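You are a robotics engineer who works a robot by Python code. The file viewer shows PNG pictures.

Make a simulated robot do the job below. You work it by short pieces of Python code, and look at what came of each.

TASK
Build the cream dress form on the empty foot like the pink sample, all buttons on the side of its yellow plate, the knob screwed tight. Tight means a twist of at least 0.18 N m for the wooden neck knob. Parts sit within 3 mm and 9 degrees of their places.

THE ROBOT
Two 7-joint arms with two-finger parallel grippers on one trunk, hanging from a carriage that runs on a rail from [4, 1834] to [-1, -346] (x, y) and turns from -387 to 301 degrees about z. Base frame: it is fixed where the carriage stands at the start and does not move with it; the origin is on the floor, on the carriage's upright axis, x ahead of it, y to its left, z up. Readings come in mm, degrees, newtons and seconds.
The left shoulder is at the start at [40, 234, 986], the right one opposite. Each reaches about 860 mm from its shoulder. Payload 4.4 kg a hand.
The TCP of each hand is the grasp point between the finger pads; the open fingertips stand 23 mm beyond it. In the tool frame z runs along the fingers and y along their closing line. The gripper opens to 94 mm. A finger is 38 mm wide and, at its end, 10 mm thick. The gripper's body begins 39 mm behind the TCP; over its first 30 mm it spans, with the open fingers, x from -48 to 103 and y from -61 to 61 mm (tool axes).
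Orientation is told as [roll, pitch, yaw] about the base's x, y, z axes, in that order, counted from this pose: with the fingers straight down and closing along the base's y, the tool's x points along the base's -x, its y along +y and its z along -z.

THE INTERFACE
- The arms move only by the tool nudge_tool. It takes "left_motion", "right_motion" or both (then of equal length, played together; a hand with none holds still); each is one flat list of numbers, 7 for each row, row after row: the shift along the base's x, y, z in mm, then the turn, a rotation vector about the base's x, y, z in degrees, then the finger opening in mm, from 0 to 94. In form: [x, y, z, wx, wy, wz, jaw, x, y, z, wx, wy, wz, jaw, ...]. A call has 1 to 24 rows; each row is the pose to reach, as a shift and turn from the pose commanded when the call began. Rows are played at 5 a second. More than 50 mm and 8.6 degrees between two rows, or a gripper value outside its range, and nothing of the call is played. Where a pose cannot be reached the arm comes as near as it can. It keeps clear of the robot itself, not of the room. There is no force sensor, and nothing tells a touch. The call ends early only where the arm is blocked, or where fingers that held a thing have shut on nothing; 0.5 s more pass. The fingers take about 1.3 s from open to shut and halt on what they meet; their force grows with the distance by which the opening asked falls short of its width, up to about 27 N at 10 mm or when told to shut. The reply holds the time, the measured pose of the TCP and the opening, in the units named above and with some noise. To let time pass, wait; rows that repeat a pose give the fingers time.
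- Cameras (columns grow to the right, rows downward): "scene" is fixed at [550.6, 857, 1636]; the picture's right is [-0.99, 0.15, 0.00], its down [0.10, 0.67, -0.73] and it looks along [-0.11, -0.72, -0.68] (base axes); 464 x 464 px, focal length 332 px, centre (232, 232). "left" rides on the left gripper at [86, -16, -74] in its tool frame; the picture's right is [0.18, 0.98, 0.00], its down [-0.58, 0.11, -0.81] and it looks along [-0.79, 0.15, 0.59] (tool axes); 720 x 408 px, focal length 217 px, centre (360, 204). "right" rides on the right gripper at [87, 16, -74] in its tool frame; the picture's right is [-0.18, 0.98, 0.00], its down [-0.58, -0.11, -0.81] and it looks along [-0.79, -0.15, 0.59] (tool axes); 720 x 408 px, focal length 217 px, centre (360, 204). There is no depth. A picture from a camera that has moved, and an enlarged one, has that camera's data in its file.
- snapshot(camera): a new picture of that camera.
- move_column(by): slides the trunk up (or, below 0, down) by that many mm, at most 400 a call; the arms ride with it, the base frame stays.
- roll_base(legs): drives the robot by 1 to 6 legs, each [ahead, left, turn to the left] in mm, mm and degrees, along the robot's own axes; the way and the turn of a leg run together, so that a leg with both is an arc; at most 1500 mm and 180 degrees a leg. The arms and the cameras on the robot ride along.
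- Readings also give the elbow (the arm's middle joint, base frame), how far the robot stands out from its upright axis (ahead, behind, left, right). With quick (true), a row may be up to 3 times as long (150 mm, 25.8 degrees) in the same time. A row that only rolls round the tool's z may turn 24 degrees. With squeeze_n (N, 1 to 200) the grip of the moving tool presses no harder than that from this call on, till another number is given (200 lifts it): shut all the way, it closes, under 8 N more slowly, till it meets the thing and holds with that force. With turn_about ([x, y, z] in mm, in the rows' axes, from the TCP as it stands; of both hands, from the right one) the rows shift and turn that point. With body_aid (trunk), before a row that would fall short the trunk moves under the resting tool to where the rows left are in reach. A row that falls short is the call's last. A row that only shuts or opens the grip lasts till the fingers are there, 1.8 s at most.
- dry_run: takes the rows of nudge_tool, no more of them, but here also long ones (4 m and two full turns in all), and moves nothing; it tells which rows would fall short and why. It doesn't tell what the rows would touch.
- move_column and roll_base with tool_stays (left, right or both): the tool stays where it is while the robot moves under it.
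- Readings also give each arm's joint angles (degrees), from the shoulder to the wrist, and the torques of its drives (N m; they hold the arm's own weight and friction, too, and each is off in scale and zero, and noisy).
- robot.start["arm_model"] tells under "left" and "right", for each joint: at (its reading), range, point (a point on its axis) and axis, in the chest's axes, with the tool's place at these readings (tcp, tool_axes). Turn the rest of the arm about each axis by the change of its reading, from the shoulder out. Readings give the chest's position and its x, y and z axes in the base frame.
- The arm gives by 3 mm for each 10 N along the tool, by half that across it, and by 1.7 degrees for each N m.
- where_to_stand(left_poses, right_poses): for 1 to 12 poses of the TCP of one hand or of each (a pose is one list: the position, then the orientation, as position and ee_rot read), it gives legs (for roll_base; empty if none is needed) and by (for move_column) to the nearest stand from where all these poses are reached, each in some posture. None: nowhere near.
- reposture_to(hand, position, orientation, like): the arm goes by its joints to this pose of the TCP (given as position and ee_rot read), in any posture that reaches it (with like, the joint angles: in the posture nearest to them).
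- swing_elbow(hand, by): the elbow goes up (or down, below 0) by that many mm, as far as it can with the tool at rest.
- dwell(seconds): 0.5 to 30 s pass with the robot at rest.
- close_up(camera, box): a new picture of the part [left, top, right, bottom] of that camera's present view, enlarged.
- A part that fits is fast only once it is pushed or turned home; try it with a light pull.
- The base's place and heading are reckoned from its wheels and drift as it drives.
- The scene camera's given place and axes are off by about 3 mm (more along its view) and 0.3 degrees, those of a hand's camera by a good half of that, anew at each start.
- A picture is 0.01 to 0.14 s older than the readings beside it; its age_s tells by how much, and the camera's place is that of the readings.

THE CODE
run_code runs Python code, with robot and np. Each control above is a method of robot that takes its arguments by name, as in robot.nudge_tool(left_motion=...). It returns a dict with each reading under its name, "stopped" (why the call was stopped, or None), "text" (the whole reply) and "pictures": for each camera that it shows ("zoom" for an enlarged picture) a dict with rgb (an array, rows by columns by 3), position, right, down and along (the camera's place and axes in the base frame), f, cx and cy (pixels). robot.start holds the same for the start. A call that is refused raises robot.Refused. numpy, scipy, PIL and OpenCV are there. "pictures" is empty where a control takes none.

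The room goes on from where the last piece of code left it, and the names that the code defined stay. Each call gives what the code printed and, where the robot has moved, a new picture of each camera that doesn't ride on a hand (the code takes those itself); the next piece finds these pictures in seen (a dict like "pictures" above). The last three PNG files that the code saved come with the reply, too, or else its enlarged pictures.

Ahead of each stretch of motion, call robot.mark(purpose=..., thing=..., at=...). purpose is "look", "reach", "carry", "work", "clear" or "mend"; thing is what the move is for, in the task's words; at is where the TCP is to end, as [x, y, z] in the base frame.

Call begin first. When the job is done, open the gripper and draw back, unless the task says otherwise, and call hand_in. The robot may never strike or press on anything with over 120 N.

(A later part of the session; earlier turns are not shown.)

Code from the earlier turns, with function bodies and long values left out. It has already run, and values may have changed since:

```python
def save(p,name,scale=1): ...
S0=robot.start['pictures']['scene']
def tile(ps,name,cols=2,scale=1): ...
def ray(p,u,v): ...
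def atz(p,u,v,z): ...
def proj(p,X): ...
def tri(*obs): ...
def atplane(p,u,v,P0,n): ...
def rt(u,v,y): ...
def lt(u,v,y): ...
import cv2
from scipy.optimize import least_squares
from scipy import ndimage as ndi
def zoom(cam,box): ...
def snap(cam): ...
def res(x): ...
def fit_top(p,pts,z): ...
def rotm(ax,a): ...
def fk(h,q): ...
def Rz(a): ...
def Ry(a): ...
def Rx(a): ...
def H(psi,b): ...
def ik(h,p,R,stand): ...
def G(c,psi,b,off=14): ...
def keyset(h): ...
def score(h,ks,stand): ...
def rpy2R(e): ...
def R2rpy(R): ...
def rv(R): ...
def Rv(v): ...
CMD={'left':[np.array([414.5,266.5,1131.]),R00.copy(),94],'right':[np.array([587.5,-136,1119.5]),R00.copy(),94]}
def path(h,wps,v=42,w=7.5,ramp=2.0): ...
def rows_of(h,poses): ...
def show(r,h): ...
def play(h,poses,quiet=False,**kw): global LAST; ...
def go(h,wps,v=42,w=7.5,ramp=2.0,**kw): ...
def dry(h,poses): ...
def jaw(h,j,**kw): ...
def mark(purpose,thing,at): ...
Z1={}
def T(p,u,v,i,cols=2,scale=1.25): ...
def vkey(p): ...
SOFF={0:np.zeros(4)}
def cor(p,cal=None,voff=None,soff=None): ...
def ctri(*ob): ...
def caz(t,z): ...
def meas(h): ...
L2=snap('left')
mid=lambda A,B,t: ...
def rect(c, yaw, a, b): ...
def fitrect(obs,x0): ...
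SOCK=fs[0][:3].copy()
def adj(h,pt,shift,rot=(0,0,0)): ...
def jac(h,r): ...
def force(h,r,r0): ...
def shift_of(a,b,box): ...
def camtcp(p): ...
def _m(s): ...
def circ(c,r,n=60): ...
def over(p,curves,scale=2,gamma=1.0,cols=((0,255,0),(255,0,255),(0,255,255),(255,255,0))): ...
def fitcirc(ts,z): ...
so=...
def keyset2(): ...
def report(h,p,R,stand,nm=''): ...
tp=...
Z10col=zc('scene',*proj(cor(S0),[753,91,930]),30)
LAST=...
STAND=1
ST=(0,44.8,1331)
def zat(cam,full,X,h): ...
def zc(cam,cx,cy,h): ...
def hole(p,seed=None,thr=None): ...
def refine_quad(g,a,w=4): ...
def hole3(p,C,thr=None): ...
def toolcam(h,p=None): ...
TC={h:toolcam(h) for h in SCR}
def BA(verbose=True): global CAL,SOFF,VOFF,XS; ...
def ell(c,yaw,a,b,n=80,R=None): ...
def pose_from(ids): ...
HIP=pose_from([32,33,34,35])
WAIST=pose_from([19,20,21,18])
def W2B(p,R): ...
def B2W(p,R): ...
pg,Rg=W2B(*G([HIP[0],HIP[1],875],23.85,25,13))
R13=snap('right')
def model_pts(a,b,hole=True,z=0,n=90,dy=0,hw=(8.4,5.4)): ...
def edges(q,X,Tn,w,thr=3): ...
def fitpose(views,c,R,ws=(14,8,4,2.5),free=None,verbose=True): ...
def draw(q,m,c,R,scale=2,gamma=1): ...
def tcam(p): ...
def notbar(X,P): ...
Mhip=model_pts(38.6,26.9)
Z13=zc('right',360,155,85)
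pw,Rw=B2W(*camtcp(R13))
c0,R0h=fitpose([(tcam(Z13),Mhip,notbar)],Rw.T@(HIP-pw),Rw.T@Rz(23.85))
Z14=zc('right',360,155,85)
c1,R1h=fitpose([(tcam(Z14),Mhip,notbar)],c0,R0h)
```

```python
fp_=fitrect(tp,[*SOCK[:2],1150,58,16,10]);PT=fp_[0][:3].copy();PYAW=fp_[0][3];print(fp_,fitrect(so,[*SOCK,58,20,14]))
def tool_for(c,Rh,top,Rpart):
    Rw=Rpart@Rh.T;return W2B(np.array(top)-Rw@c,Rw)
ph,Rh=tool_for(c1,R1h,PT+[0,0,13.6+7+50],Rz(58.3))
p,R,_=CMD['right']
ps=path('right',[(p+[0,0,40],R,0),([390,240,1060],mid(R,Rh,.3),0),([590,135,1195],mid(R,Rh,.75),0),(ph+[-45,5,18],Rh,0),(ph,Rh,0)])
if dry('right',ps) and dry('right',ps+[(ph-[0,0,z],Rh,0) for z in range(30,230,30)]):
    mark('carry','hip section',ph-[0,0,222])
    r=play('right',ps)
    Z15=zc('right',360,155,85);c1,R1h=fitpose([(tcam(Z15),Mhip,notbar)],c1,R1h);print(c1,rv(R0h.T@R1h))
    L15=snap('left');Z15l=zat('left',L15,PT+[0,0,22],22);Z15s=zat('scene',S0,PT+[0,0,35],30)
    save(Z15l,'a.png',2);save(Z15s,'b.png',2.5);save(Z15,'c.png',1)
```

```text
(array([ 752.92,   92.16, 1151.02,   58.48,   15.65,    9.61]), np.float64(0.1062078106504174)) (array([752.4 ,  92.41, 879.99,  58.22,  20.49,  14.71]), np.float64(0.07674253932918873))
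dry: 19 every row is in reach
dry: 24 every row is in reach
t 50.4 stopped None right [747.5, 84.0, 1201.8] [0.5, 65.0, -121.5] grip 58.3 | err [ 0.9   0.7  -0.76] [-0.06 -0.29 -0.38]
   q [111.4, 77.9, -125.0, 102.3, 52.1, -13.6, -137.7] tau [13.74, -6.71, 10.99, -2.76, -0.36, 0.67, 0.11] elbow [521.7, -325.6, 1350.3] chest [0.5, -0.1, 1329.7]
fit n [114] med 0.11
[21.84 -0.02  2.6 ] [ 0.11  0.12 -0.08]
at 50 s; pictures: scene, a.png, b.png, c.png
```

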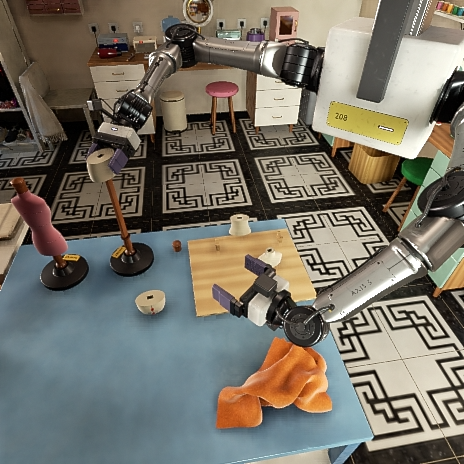

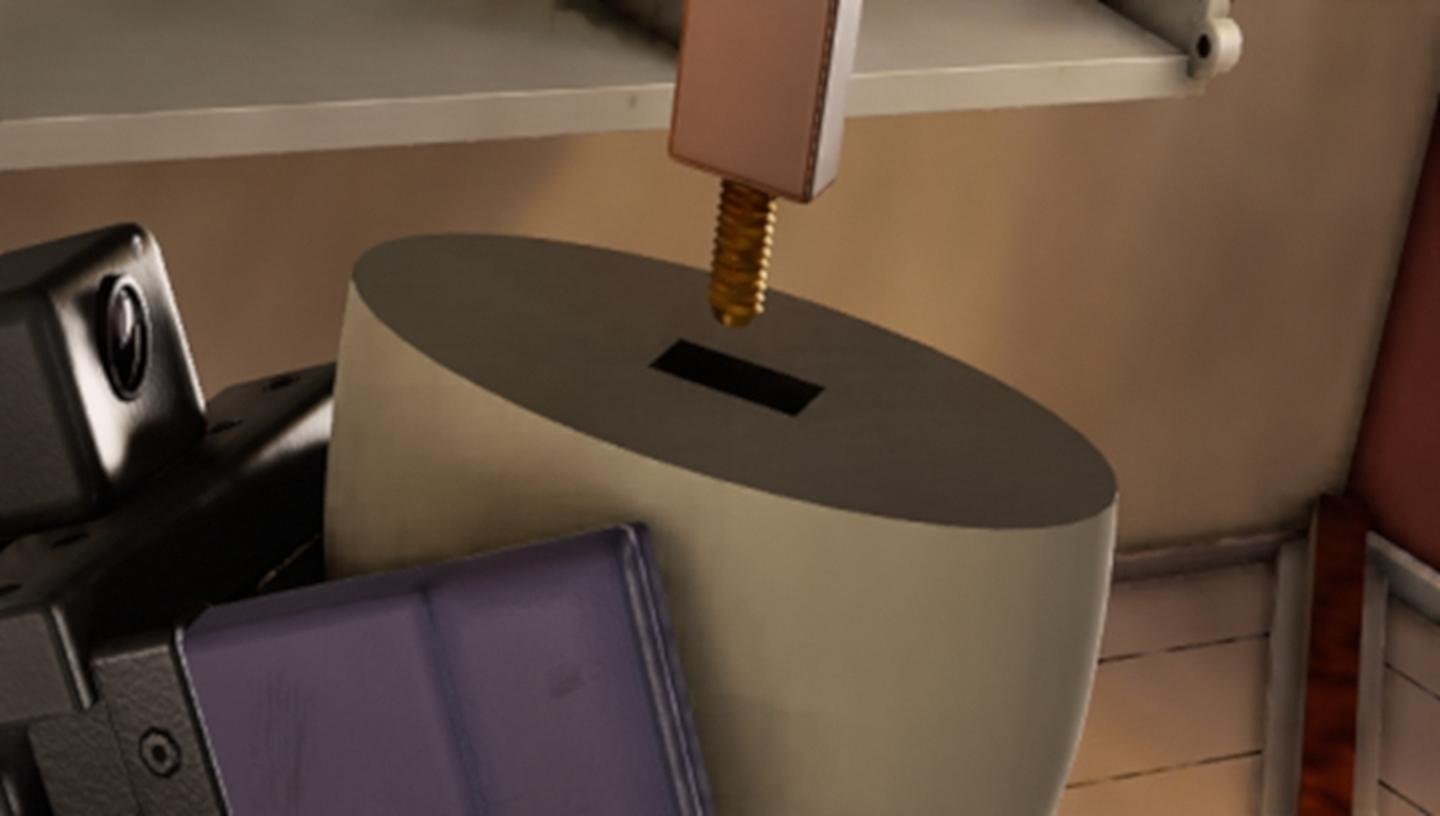

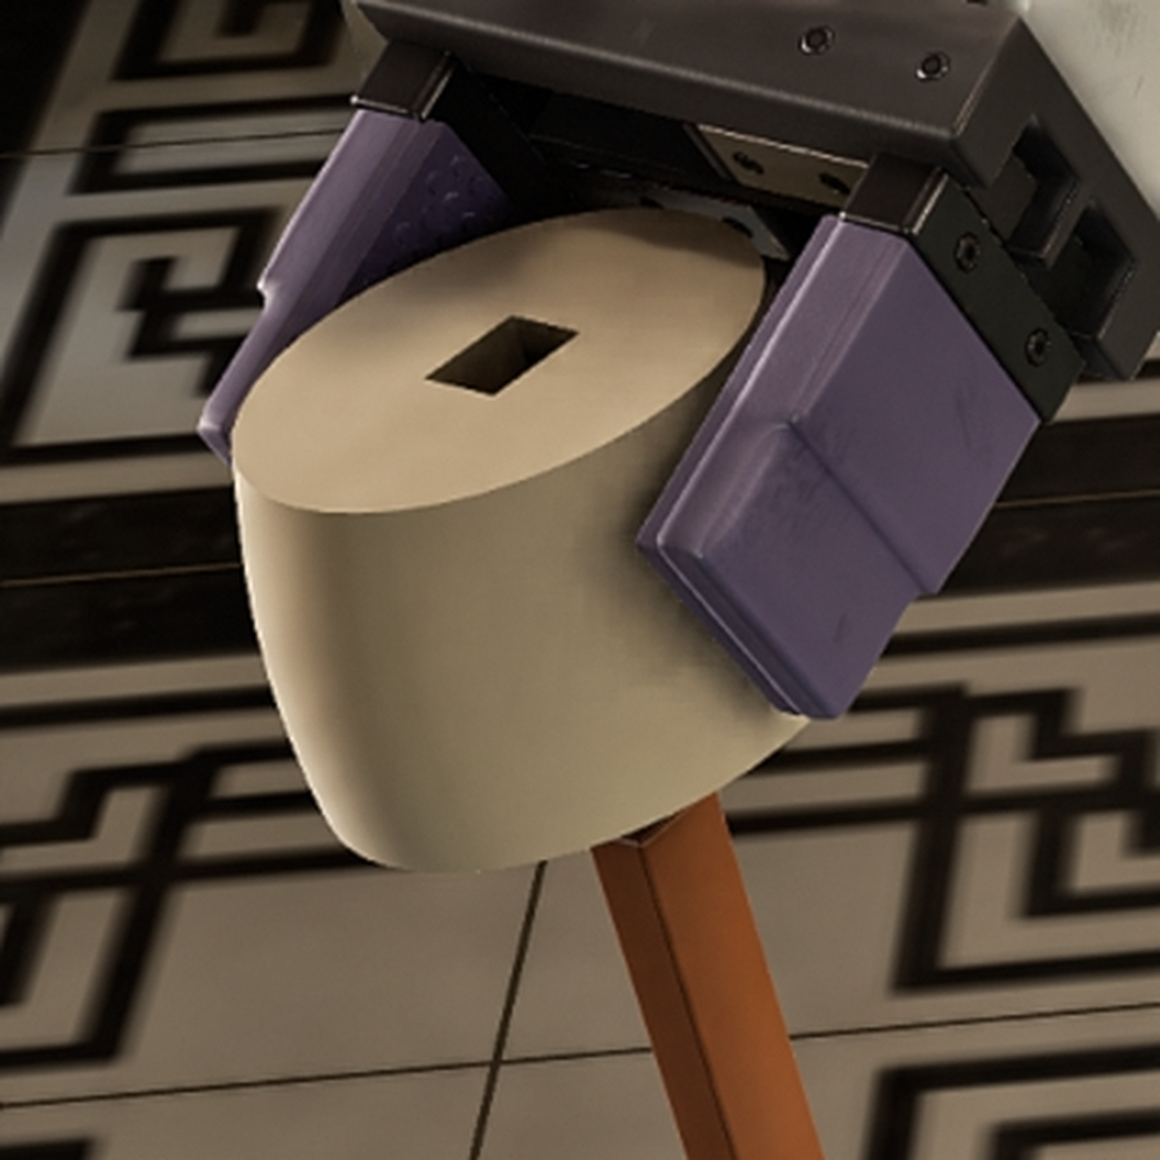

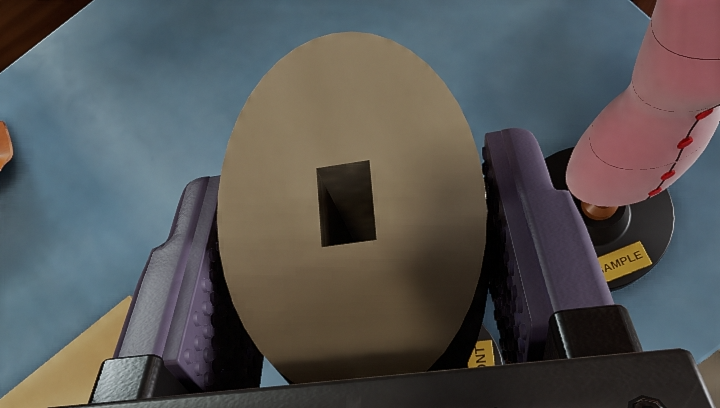

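```python
def pole_model(top=True,zs=np.linspace(-13,-2,12)):
    C=rect([0,0,0],0,15.65,9.61);P=[];Tn=[]
    for i in (1,3):
        for z in zs: P.append(C[i]+[0,0,z]);Tn.append([0,0,1])
    if top:
        for s in (.08,.12,.16,.2,.24,.8,.84,.88,.92): P.append(C[1]+(C[2]-C[1])*s);Tn.append([1,0,0])
        for s in (.2,.4,.6,.8): P.append(C[2]+(C[3]-C[2])*s);Tn.append([0,1,0])
    return np.array(P,float),np.array(Tn,float),np.zeros(len(P))
def register(p,verbose=True):
    "left camera shifted so that the pole's top lies where it was measured"
    q=cor(p);P,Tn,_=pole_model();X=P@Rz(PYAW).T+PT;tot=np.zeros(2)
    for w in (9,4,2):
        e,n,ok=edges(q,X,Tn@Rz(PYAW).T,w,1.5);r0=((proj(q,X)-e)*n).sum(1)[ok]
        s=least_squares(lambda x:r0+n[ok]@x,[0,0],loss='cauchy',f_scale=max(.4,w/5));q['cx']+=s.x[0];q['cy']+=s.x[1];tot+=s.x
    if verbose: print('register px',tot,np.median(abs(s.fun)).round(2))
    return q
def near(q,m,c,R,lim=0.35):
    P,Tn,K=m;N=np.stack([Tn[:,1],-Tn[:,0],0*Tn[:,0]],1)@R.T;d=q['position']-c;d[2]=0;d/=np.linalg.norm(d);k=(N@d>lim);return P[k],Tn[k],K[k]
def cat(*ms): return tuple(np.concatenate(x) for x in zip(*ms))
def unoccl(q,X,pw,Rw,g):
    "not hidden by the right hand's fingers"
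    o=Rw.T@(q['position']-pw);Y=(X-pw)@Rw;ok=np.ones(len(X),bool)
    d=o-Y;d/=np.linalg.norm(d,axis=1)[:,None]
    for t in np.arange(0,120,1.5):
        Z=Y+d*t;ok&=~((abs(Z[:,0])<21)&(abs(Z[:,1])>g/2-1)&(abs(Z[:,1])<g/2+14)&(Z[:,2]<24)&(Z[:,2]>-45))
        ok&=~((abs(Z[:,0])<29)&(abs(Z[:,1])<47)&(Z[:,2]<-38)&(Z[:,2]>-100))
    return ok
def fit2(qs,ql,c,R,shape,pw,Rw,g,fitshape=True,rims=(True,True),Rprior=None,ws=(12,7,4,2.5)):
    "shape=(at,bt,ab,bb,H,dyt,dyb)"
    shape=np.array(shape,float);c=np.array(c,float)
    def models(sh):
        at,bt,ab,bb,Hh,dt,db=sh
        return [model_pts(at,bt,dy=dt),model_pts(ab,bb,False,-Hh,dy=db),model_pts(ab,bb,True,-Hh,dy=db),model_pts(at,bt,False,dy=dt)]
    qq=[qs,qs,ql,ql]
    for w in ws:
        D=[]
        for i,(q,(P,Tn,K)) in enumerate(zip(qq,models(shape))):
            X=P@R.T+c;e,n,ok=edges(q,X,Tn@R.T,w,2);ok&=unoccl(q,X,pw,Rw,g)
            if i in (1,3):
                N=np.stack([Tn[:,1],-Tn[:,0],0*Tn[:,0]],1)@R.T;d=q['position']-c;d[2]=0;d/=np.linalg.norm(d);ok&=(N@d>.35)&rims[i//2]
            D.append((e[ok],n[ok],ok))
        def res(x):
            sh=shape.copy();sh[:7]+=x[6:13];R2=Rv(x[3:6])@R
            r=[((proj(q,m[0][ok]@R2.T+c+x[:3])-e)*n).sum(1) for q,m,(e,n,ok) in zip(qq,models(sh),D)]
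            r.append(x[6:]*np.array(fitshape if not isinstance(fitshape,bool) else ([30,30,.1,.1,.1,30,.1] if fitshape else [100]*7)))
            if Rprior is not None: r+= [rv(R2@Rprior.T)*1.5]*8
            return np.concatenate(r)
        s=least_squares(res,np.zeros(13),loss='soft_l1',f_scale=max(.3,w/6));x=s.x
        c=c+x[:3];R=Rv(x[3:6])@R;shape=shape+x[6:]
    ms=models(shape);ms=[tuple(a[d[2]] for a in m) for m,d in zip(ms,D)]
    print('n',[len(d[0]) for d in D],'med',np.median(abs(s.fun)).round(2),'shape',shape)
    bot=c-shape[4]*R[:,2];print('bottom-pole',bot-PT,'rot err',rv(R@Rz(-PYAW)))
    return c,R,shape,cat(ms[0],ms[1]),cat(ms[2],ms[3])
def look2(Mtop,c1,R1h,shape,zl=28,dz=36,**kw):
    Zr_=zc('right',360,155,85);c1,R1h=fitpose([(tcam(Zr_),Mtop,notbar)],c1,R1h)
    pw,Rw=B2W(*camtcp(Zr_));c=pw+Rw@c1;R=Rw@R1h
    print('in hand',c1,'by hand cam: bottom-pole',c-shape[4]*R[:,2]-PT,rv(R@Rz(-PYAW)))
    Lf=snap('left');zl_=zat('left',Lf,PT+[0,0,dz],zl);zs_=zat('scene',S0,c-[0,0,30],26)
    ql=register(zl_);qs=cor(zs_)
    c,R,sh,m1,m2=fit2(qs,ql,c,R,shape,pw,Rw,LAST['right_grip_width'],Rprior=R,**kw)
    pm=pole_model();pm=((pm[0]@Rz(PYAW).T+PT-c)@R,pm[1],pm[2]);pm2=pole_model(False,np.linspace(-40,-2,20));pm2=((pm2[0]@Rz(PYAW).T+PT-c)@R,pm2[1],pm2[2])
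    save({'rgb':draw(ql,cat(m2,pm),c,R,2,.7)},'a.png');save({'rgb':draw(qs,cat(m1,pm2),c,R)},'b.png')
    return c,R,sh,c1,R1h
c,R,SHhip,c1,R1h=look2(Mhip,c1,R1h,[38.6,26.9,42,29.3,50,0,0])
```

```text
fit n [114] med 0.11
in hand [21.85 -0.02  2.6 ] by hand cam: bottom-pole [ 0.16 -1.06 18.69] [-0.05 -0.26 -0.41]
register px [-0.34  2.44] 0.13
n [119, 25, 129, 19] med 0.1 shape [39.08 26.9  42.88 29.25 49.95  0.01  0.13]
bottom-pole [ 1.31  0.56 18.3 ] rot err [-0.08 -0.21 -0.21]
at 50 s; pictures: a.png, b.png
```

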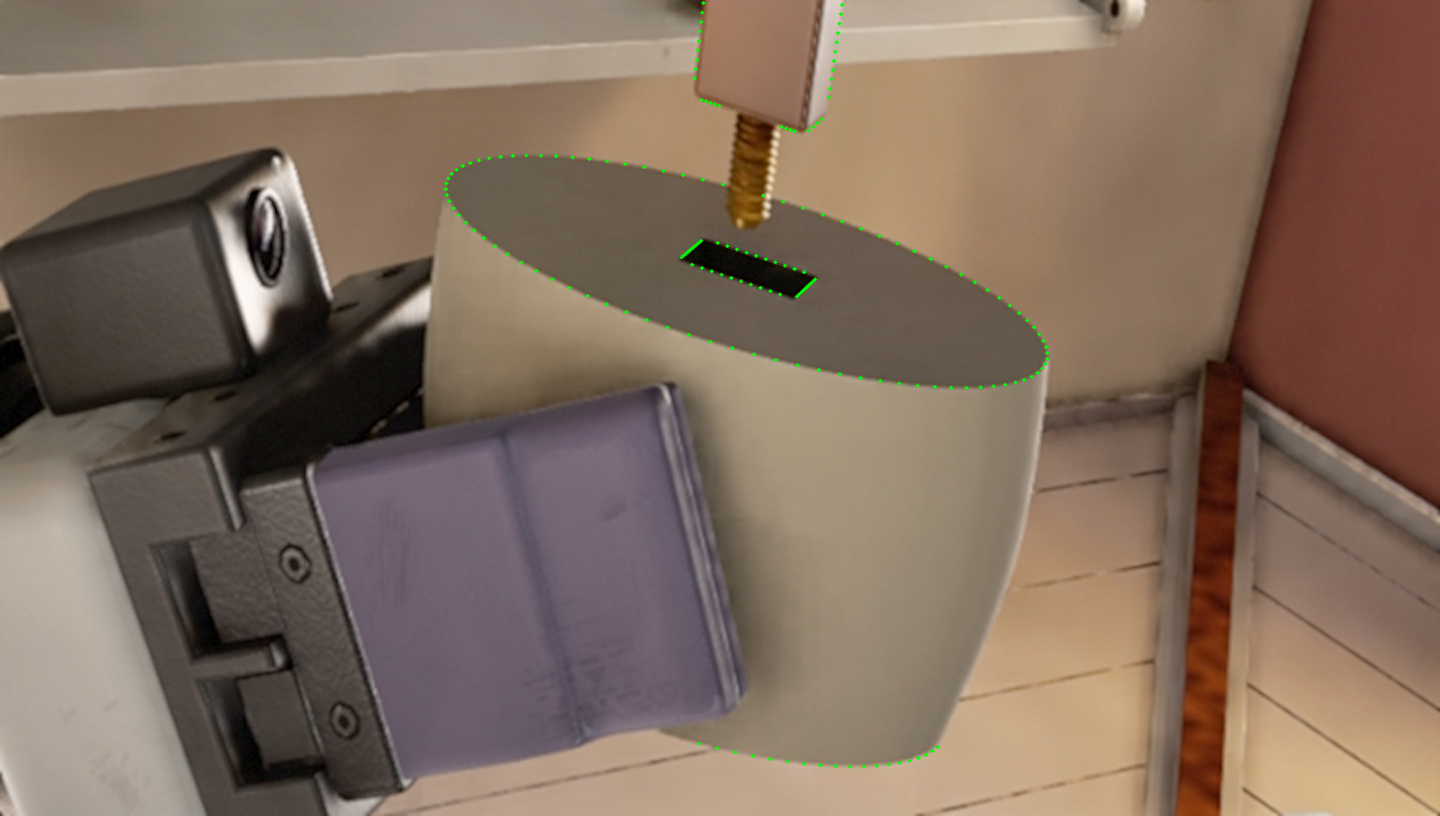

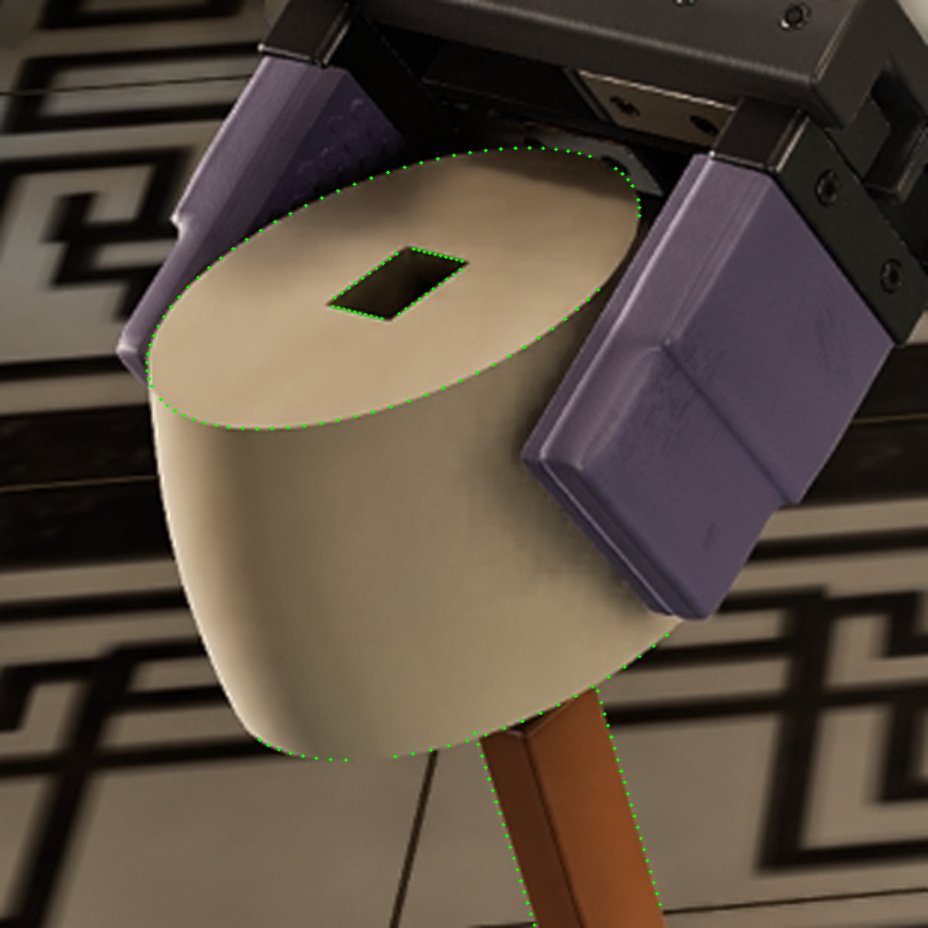

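```python
def toward(c,R,Hh,dz,gain=1.0):
    bot=c-Hh*R[:,2];return adj('right',bot,PT+[0,0,dz]-bot,-gain*rv(R@Rz(-PYAW)))
p,Rn=toward(c,R,SHhip[4],2.2)
r=go('right',[(p,Rn,0)],v=8,ramp=1);rfree=r
c,R,_,c1,R1h=look2(Mhip,c1,R1h,SHhip,dz=20,fitshape=False)
```

```text
t 51.7 stopped None right [745.2, 82.6, 1186.0] [-0.7, 64.7, -122.0] grip 58.3 | err [-0.24 -0.06 -0.47] [-0.13  0.09 -0.  ]
   q [108.1, 77.8, -123.8, 101.8, 49.0, -12.0, -135.0] tau [13.92, -6.33, 10.57, -3.17, -0.4, 0.78, 0.14] elbow [522.9, -320.3, 1348.1] chest [0.5, -0.1, 1329.7]
fit n [114] med 0.12
in hand [21.83 -0.02  2.62] by hand cam: bottom-pole [-2.57 -1.22  3.45] [0.01 0.44 0.08]
register px [-0.28  2.69] 0.15
n [120, 27, 124, 19] med 0.15 shape [39.08 26.9  42.88 29.25 49.95  0.02  0.12]
bottom-pole [-0.44 -0.03  2.45] rot err [-0.    0.32  0.22]
at 52 s; pictures: scene, a.png, b.png
```

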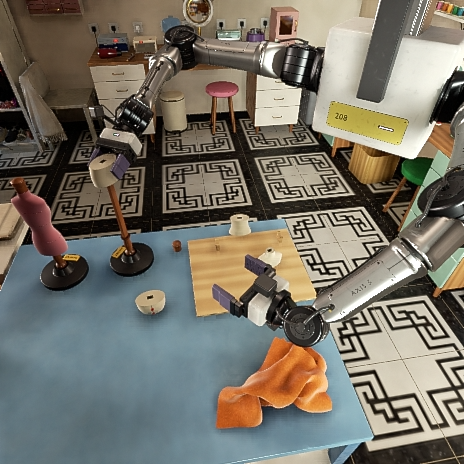

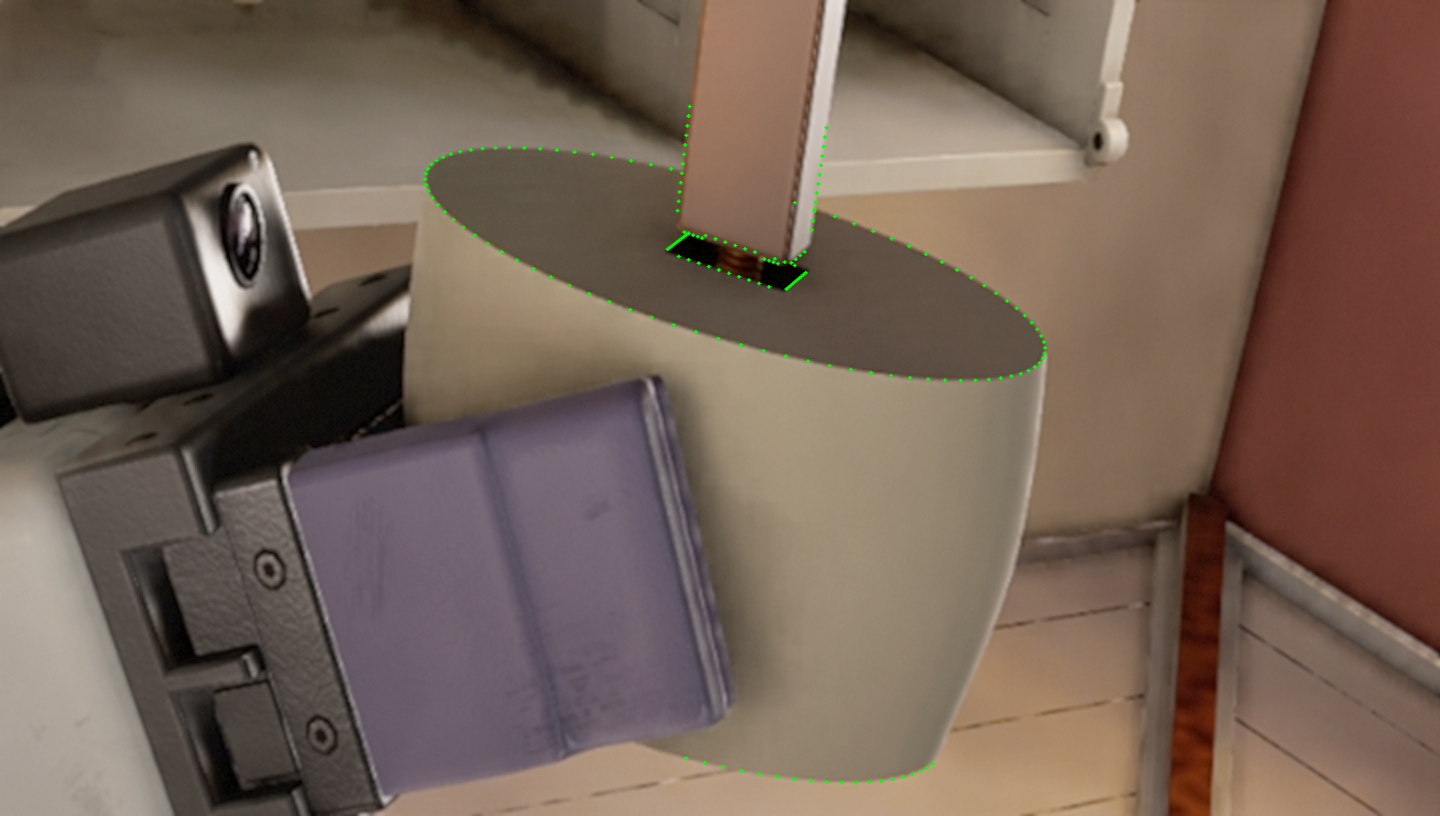

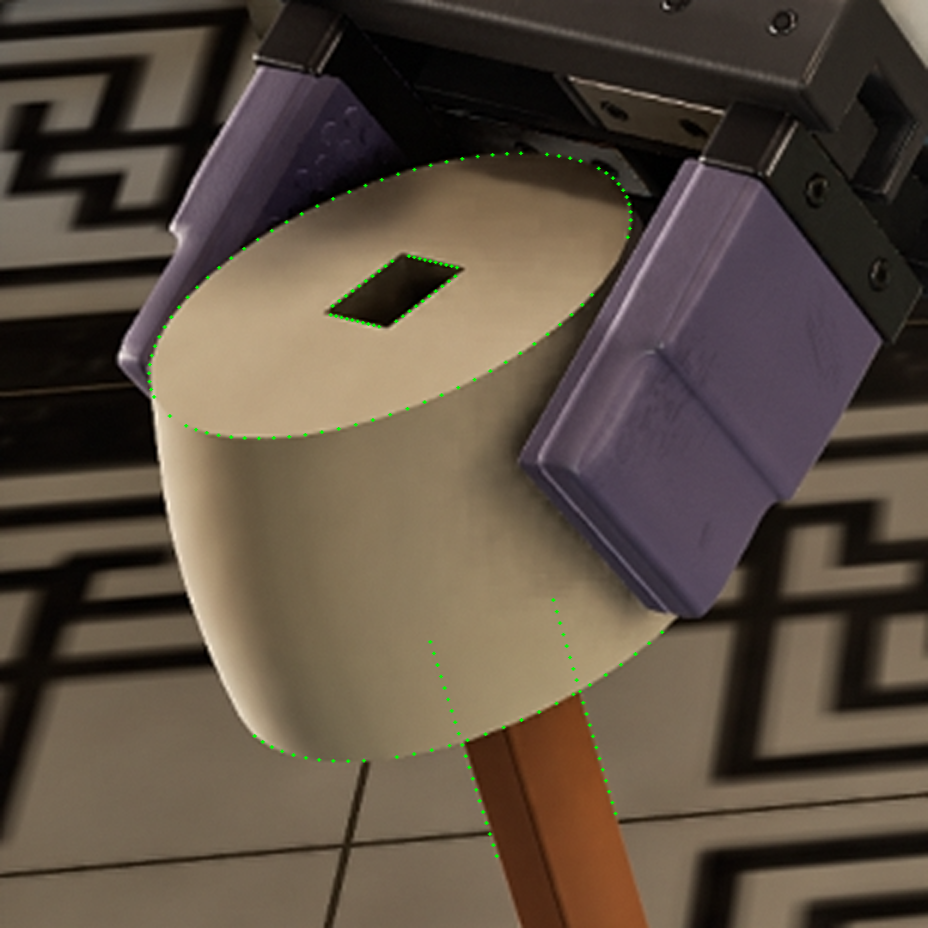

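```python
p,Rn,_=CMD['right'];p=p+[0.4,0.03,0]
r=play('right',[(p-[0,0,z],Rn,0) for z in (0.6,1.8,3.5,5.5,7.5)])
print(force('right',r,rfree))
Lf=snap('left');Z16l=zat('left',Lf,PT+[0,0,10],20);save(Z16l,'a.png',2)
Z16=zc('right',360,155,85);c2,R2h=fitpose([(tcam(Z16),Mhip,notbar)],c1,R1h);print(c2-c1,rv(R1h.T@R2h))
```

```text
t 52.9 stopped None right [745.8, 82.3, 1179.1] [-0.7, 64.7, -122.1] grip 58.3 | err [-0.04 -0.39  0.13] [-0.13  0.09 -0.1 ]
   q [105.8, 77.7, -122.2, 101.5, 46.4, -11.6, -132.9] tau [13.71, -5.89, 10.75, -3.19, -0.39, 0.78, 0.17] elbow [522.5, -318.1, 1343.0] chest [0.6, 0.0, 1329.7]
[-0.5  -0.97  0.36  0.05 -0.   -0.01]
fit n [115] med 0.12
[ 0.02  0.   -0.02] [-0.02  0.04 -0.01]
at 53 s; pictures: scene, a.png
```

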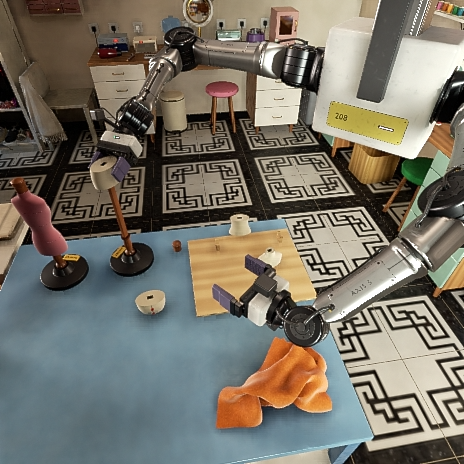

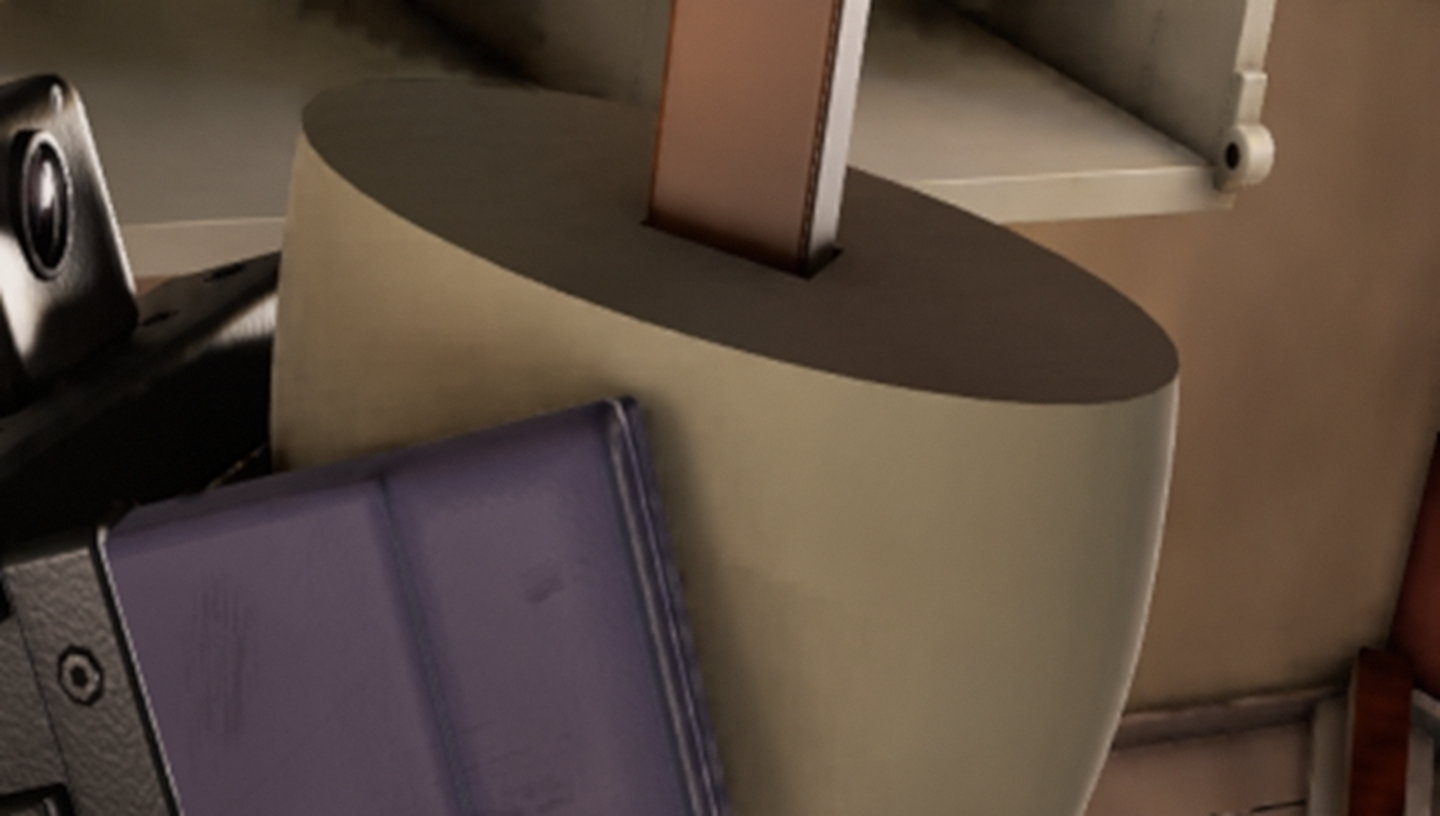

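```python
n=PT-cor(S0)['position'];n[2]=0
print('collar top',atplane(cor(Z10col),221,198,PT,n))
p,Rn,_=CMD['right']
p2,Rn2=adj('right',PT+[0,0,20],[-0.35,0.15,-188],[0,-0.2,-0.2])
r=go('right',[(p2,Rn2,0)],v=16,ramp=3)
print(force('right',r,rfree))
Z16=zc('right',360,155,85);c2,R2h=fitpose([(tcam(Z16),Mhip,notbar)],c1,R1h);print(c2-c1,rv(R1h.T@R2h))
Z16s=zat('scene',S0,[753,92,1000],60);save(Z16s,'a.png',2.5);save(snap('right'),'b.png',1.5)
```

```text
collar top [752.55  92.07 948.68]
t 56.2 stopped None right [745.6, 82.3, 990.7] [0.2, 64.9, -121.4] grip 58.3 | err [ 0.17 -0.56 -0.25] [-0.17 -0.14 -0.02]
   q [37.6, 66.6, -64.2, 86.0, -6.9, -4.9, -99.4] tau [13.64, 12.09, 9.36, -0.65, -0.33, 0.19, 0.07] elbow [511.4, -290.2, 1200.8] chest [0.6, 0.0, 1329.7]
[-33.12 -41.56  28.93  -0.93  -0.17  -1.24]
fit n [82] med 0.12
[-0.06  0.01  0.05] [ 0.23 -0.1  -0.14]
at 56 s; pictures: scene, a.png, b.png
```

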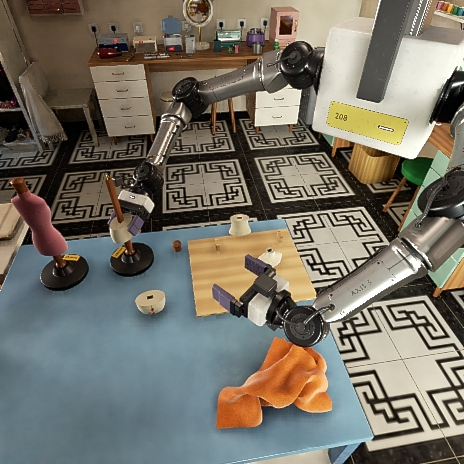

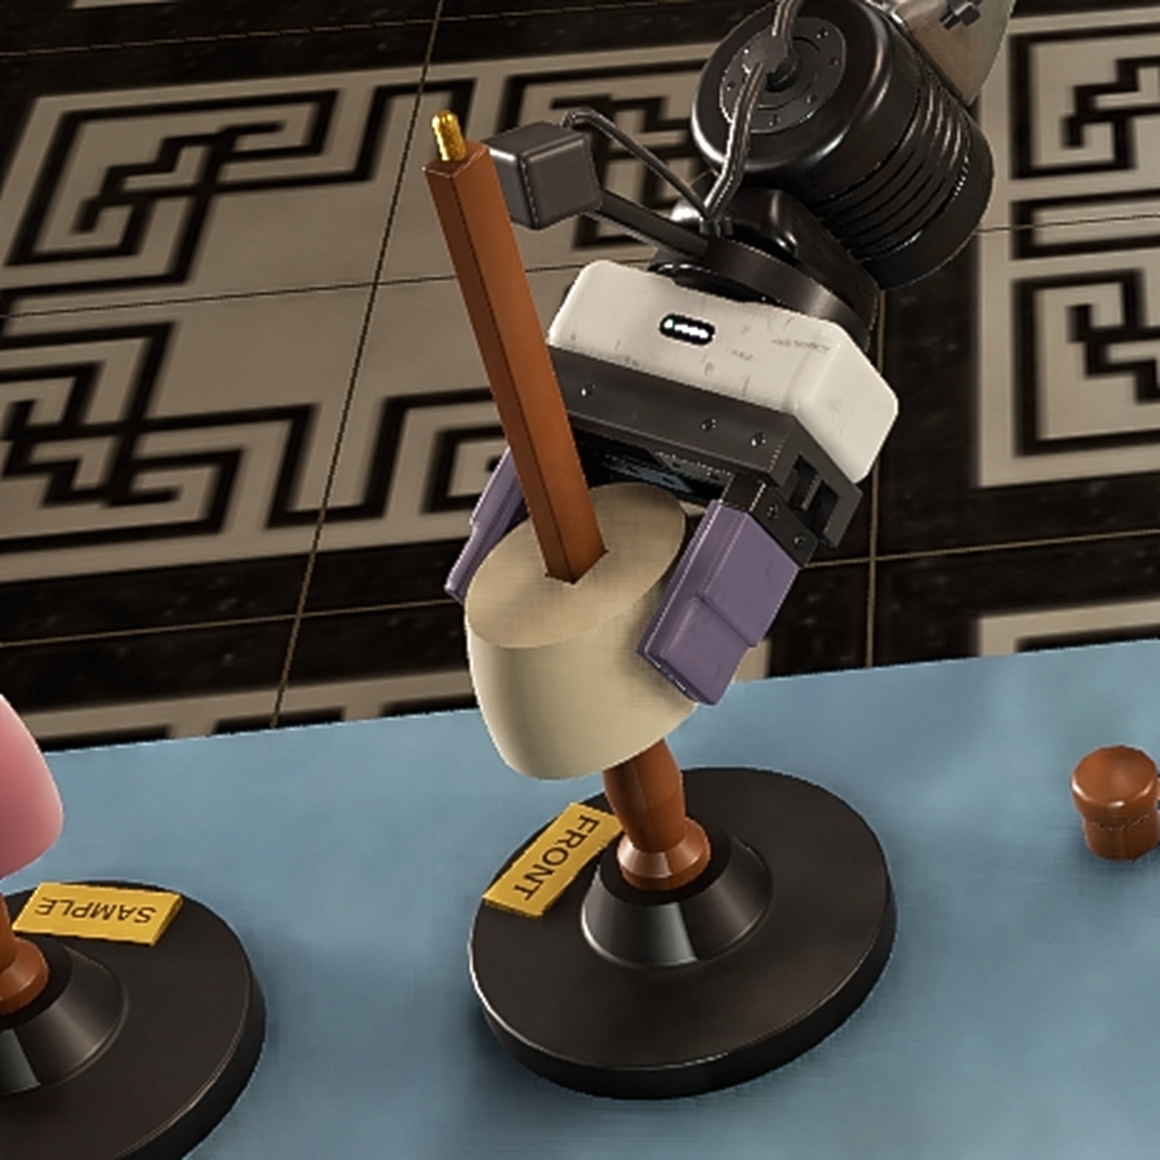

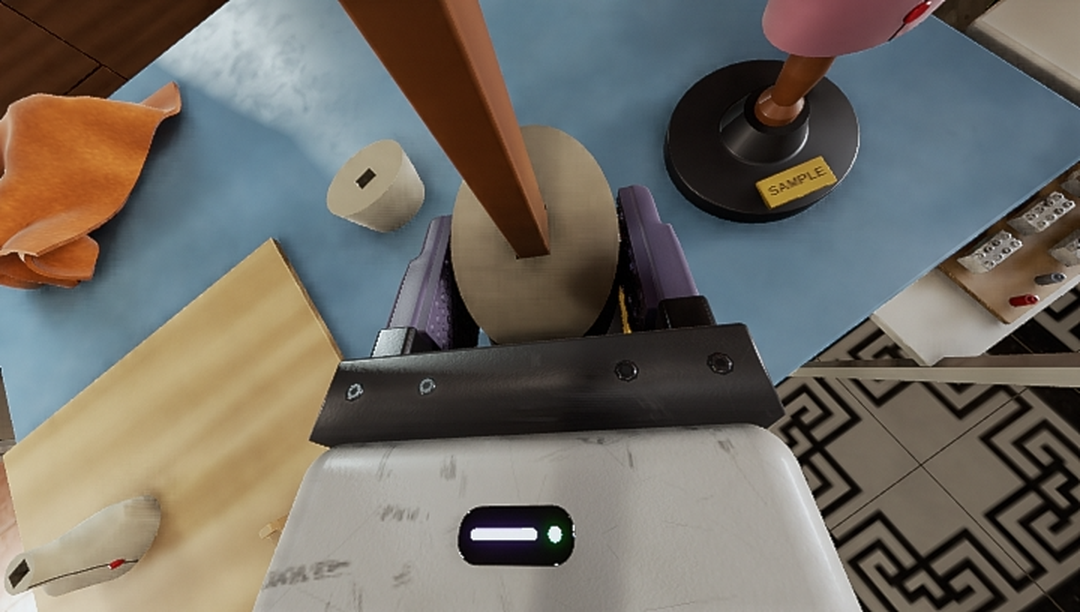

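```python
rfree=LAST
p,Rn,_=CMD['right']
r=play('right',[(p-[0,0,z],Rn,0) for z in (3,7,9.5,11)])
print(force('right',r,rfree))
Z16=zc('right',360,155,85);c2,R2h=fitpose([(tcam(Z16),Mhip,notbar)],c1,R1h);print(c2-c1,rv(R1h.T@R2h))
# waist pose from the scene camera and the two earlier left views
Zw=zat('scene',S0,WAIST-[0,0,20],20)
l=np.array([0.995,-0.1,-0.011]);s_=np.array([0.11,0.98,0.18]);u=np.cross(l,s_);u/=np.linalg.norm(u);l/=np.linalg.norm(l);RW=np.stack([l,np.cross(u,l),u],1)
P=np.array([(atplane(cor(Z1['waist']),*T(Z1['waist'],a,b,1)[1:],WAIST,u)-WAIST)@RW for a,b in [(1122,130),(1140,25),(1160,285),(1250,422),(1372,486),(1450,432),(1468,330),(1430,180),(1340,40)]])[:,:2]
el=cv2.fitEllipse(P.astype(np.float32));print(el)
Mw=model_pts(el[1][1]/2,el[1][0]/2)
cw,RW=fitpose([(cor(Zw),Mw,None),(cor(Z1['waist']),Mw,None),(cor(L2),Mw,None)],WAIST,RW,ws=(6,4,2.5));print(cw,RW)
save({'rgb':draw(cor(Zw),cat(Mw,model_pts(39,27,False,-55)),cw,RW)},'a.png')
Rg=RW@H(0,25);pg,Rg=W2B(cw-15*RW[:,2]-10*Rg[:,2],Rg);pre=pg-35*Rg[:,2]+[0,0,35]
p,Rn,_=CMD['right'];back=-np.array([np.cos(np.radians(58.3)),np.sin(np.radians(58.3)),0])
ps=path('right',[(p+70*back+[0,0,8],Rn,84),([560,-20,1010],mid(Rn,Rg,.5),84),([410,-5,985],mid(Rn,Rg,.9),80),(pre,Rg,76)])
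dry('right',ps);dry('right',ps+[(pg,Rg,70)])
for q_ in ps[::3]+[(pg,Rg,0)]: report('right',q_[0],q_[1],ST)
```

```text
t 57.2 stopped None right [746.4, 81.9, 980.4] [0.1, 65.0, -121.5] grip 58.3 | err [ 0.97 -0.96  0.45] [-0.06 -0.16 -0.03]
   q [35.7, 65.5, -62.1, 84.8, -8.0, -4.3, -99.4] tau [11.54, 11.66, 7.04, -1.66, -0.27, -0.02, 0.12] elbow [507.5, -292.1, 1192.8] chest [0.8, -0.1, 1329.9]
[ 0.89 -0.27 -4.83 -0.02  0.07  0.03]
fit n [83] med 0.17
[-0.09  0.04  0.11] [ 0.52 -0.09 -0.28]
((-0.4875980317592621, -0.9662671685218811), (46.882266998291016, 64.50745391845703), 91.29402923583984)
fit n [109, 97, 116] med 0.5
[388.67   4.3  899.21] [[ 0.99  0.12  0.02]
 [-0.11  0.98 -0.18]
 [-0.04  0.18  0.98]]
dry: 14 every row is in reach
dry: 15 every row is in reach
 0 [ 53.  69. -87.  86. -63. -10. -37.] [ 525. -284. 1232.] 58 swivel [-136.  136.] 264
 1 [  10.   50.  -15.   86. -111.   22.  -20.] [ 443. -288. 1094.] 53 swivel [-136.  136.] 216
 0 [ 48.  81. -91. 106. -42. -27. -53.] [ 499. -349. 1269.] 38 swivel [-128.  136.] 240
 1 [  -7.   25.   22.  106. -130.   45.  -23.] [ 302. -268.  995.] 34 swivel [-128.  136.] 180
 0 [  76.   79. -130.  129.  -28.  -69.  -53.] [ 511. -334. 1288.] 15 swivel [-128.  124.] 156
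 1 [  76.   79. -130.  129.  152.   69.  127.] [ 511. -334. 1288.] 12 swivel [-128.   20.] 88
 0 [  34.   63.  -95.  139.  -27. -109.  -56.] [ 496. -288. 1166.] 5 swivel [-104.   20.] 128
 1 [ 34.  63. -95. 139. 153. 109. 124.] [ 496. -288. 1166.] 5 swivel [-104.   20.] 128
 0 [ -18.   31.  -46.  132.  -58. -102.  -82.] [ 257. -316. 1006.] 12 swivel [-28.  48.] 80
 1 [-18.  31. -46. 132. 122. 102.  98.] [ 257. -316. 1006.] 12 swivel [-28.  48.] 80
 0 [-21.  26. -38. 121. -57. -90. -77.] [ 227. -314. 1001.] 23 swivel [-48.  44.] 96
 1 [-21.  26. -38. 121. 123.  90. 103.] [ 227. -314. 1001.] 23 swivel [-48.  44.] 96
at 57 s; pictures: scene, a.png
```

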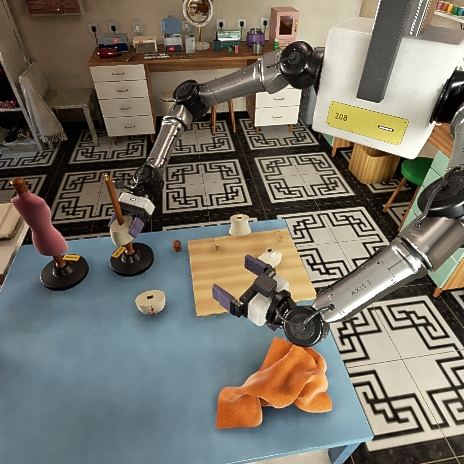

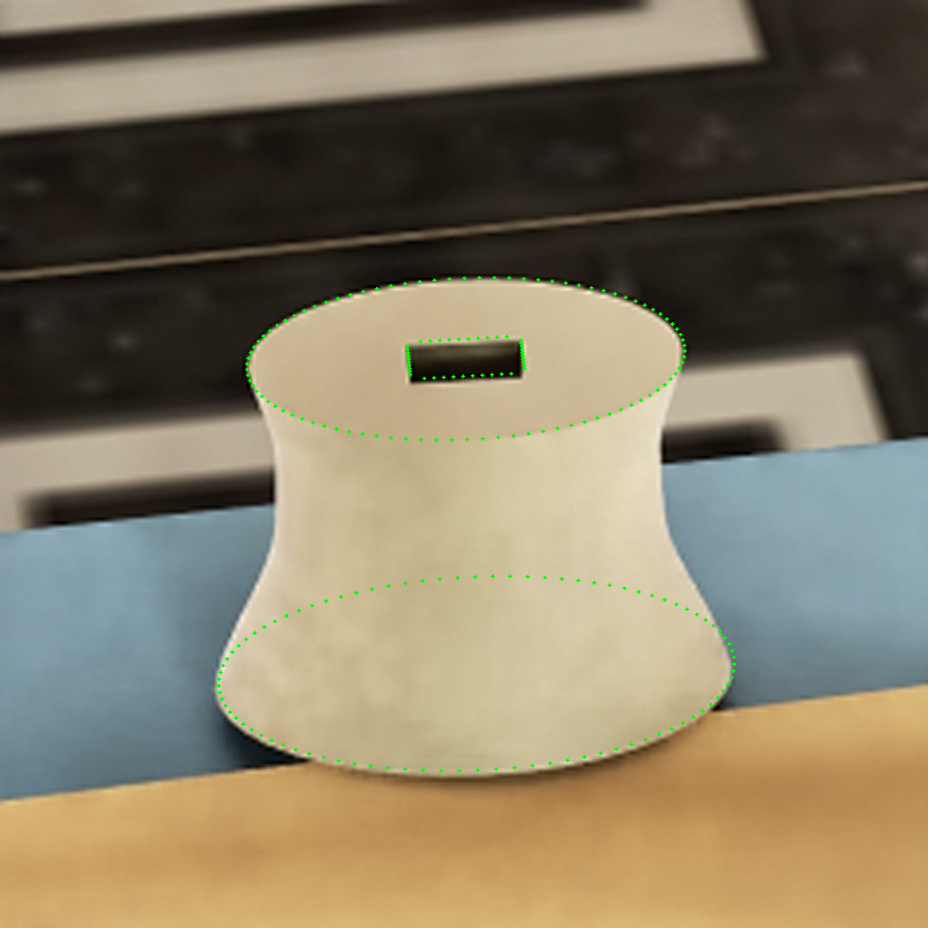

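```python
mark('clear','hip section',p+70*back)
r=jaw('right',80)
ps=path('right',[(p+70*back+[0,0,8],Rn,84),([560,-20,1000],mid(Rn,Rg,.5),84),([420,-8,975],mid(Rn,Rg,.88),80),(pre,Rg,76)])
mark('reach','waist section',pg)
r=play('right',ps)
R17=snap('right');save(R17,'a.png',2)
Z17=zat('right',R17,WAIST,60)
Mw=model_pts(32.25,23.4,dy=-1.0)
pw,Rw=B2W(*camtcp(R17))
c0,R0h=fitpose([(tcam(Z17),Mw,notbar)],Rw.T@(WAIST-pw),Rw.T@RW)
print('world',Rw@c0+pw,rv(RW.T@Rw@R0h))
save({'rgb':draw(tcam(Z17),Mw,c0,R0h)},'b.png')
```

```text
t 58.2 stopped None right [746.5, 82.5, 980.4] [0.2, 65.0, -121.6] grip 80.2 | err [ 1.07 -0.36  0.45] [-0.08 -0.19 -0.22]
   q [35.3, 65.3, -61.8, 84.5, -8.2, -4.1, -99.4] tau [13.56, 12.48, 8.44, -0.49, -0.26, 0.14, 0.11] elbow [505.6, -288.1, 1190.6] chest [0.6, 0.0, 1329.7]
t 61.5 stopped None right [348.8, 7.2, 939.2] [-21.5, 61.4, 154.2] grip 78.4 | err [ 0.56 -0.51 -0.33] [-0.03 -0.16 -0.18]
   q [-22.6, 24.8, -40.8, 130.5, -61.6, -96.3, -83.9] tau [0.4, 1.89, 0.56, 4.73, -0.97, 0.16, 0.07] elbow [213.4, -315.2, 1000.3] chest [0.6, 0.0, 1329.6]
fit n [129] med 0.12
world [387.28   5.33 898.9 ] [0.06 0.7  0.43]
at 61 s; pictures: scene, a.png, b.png
```

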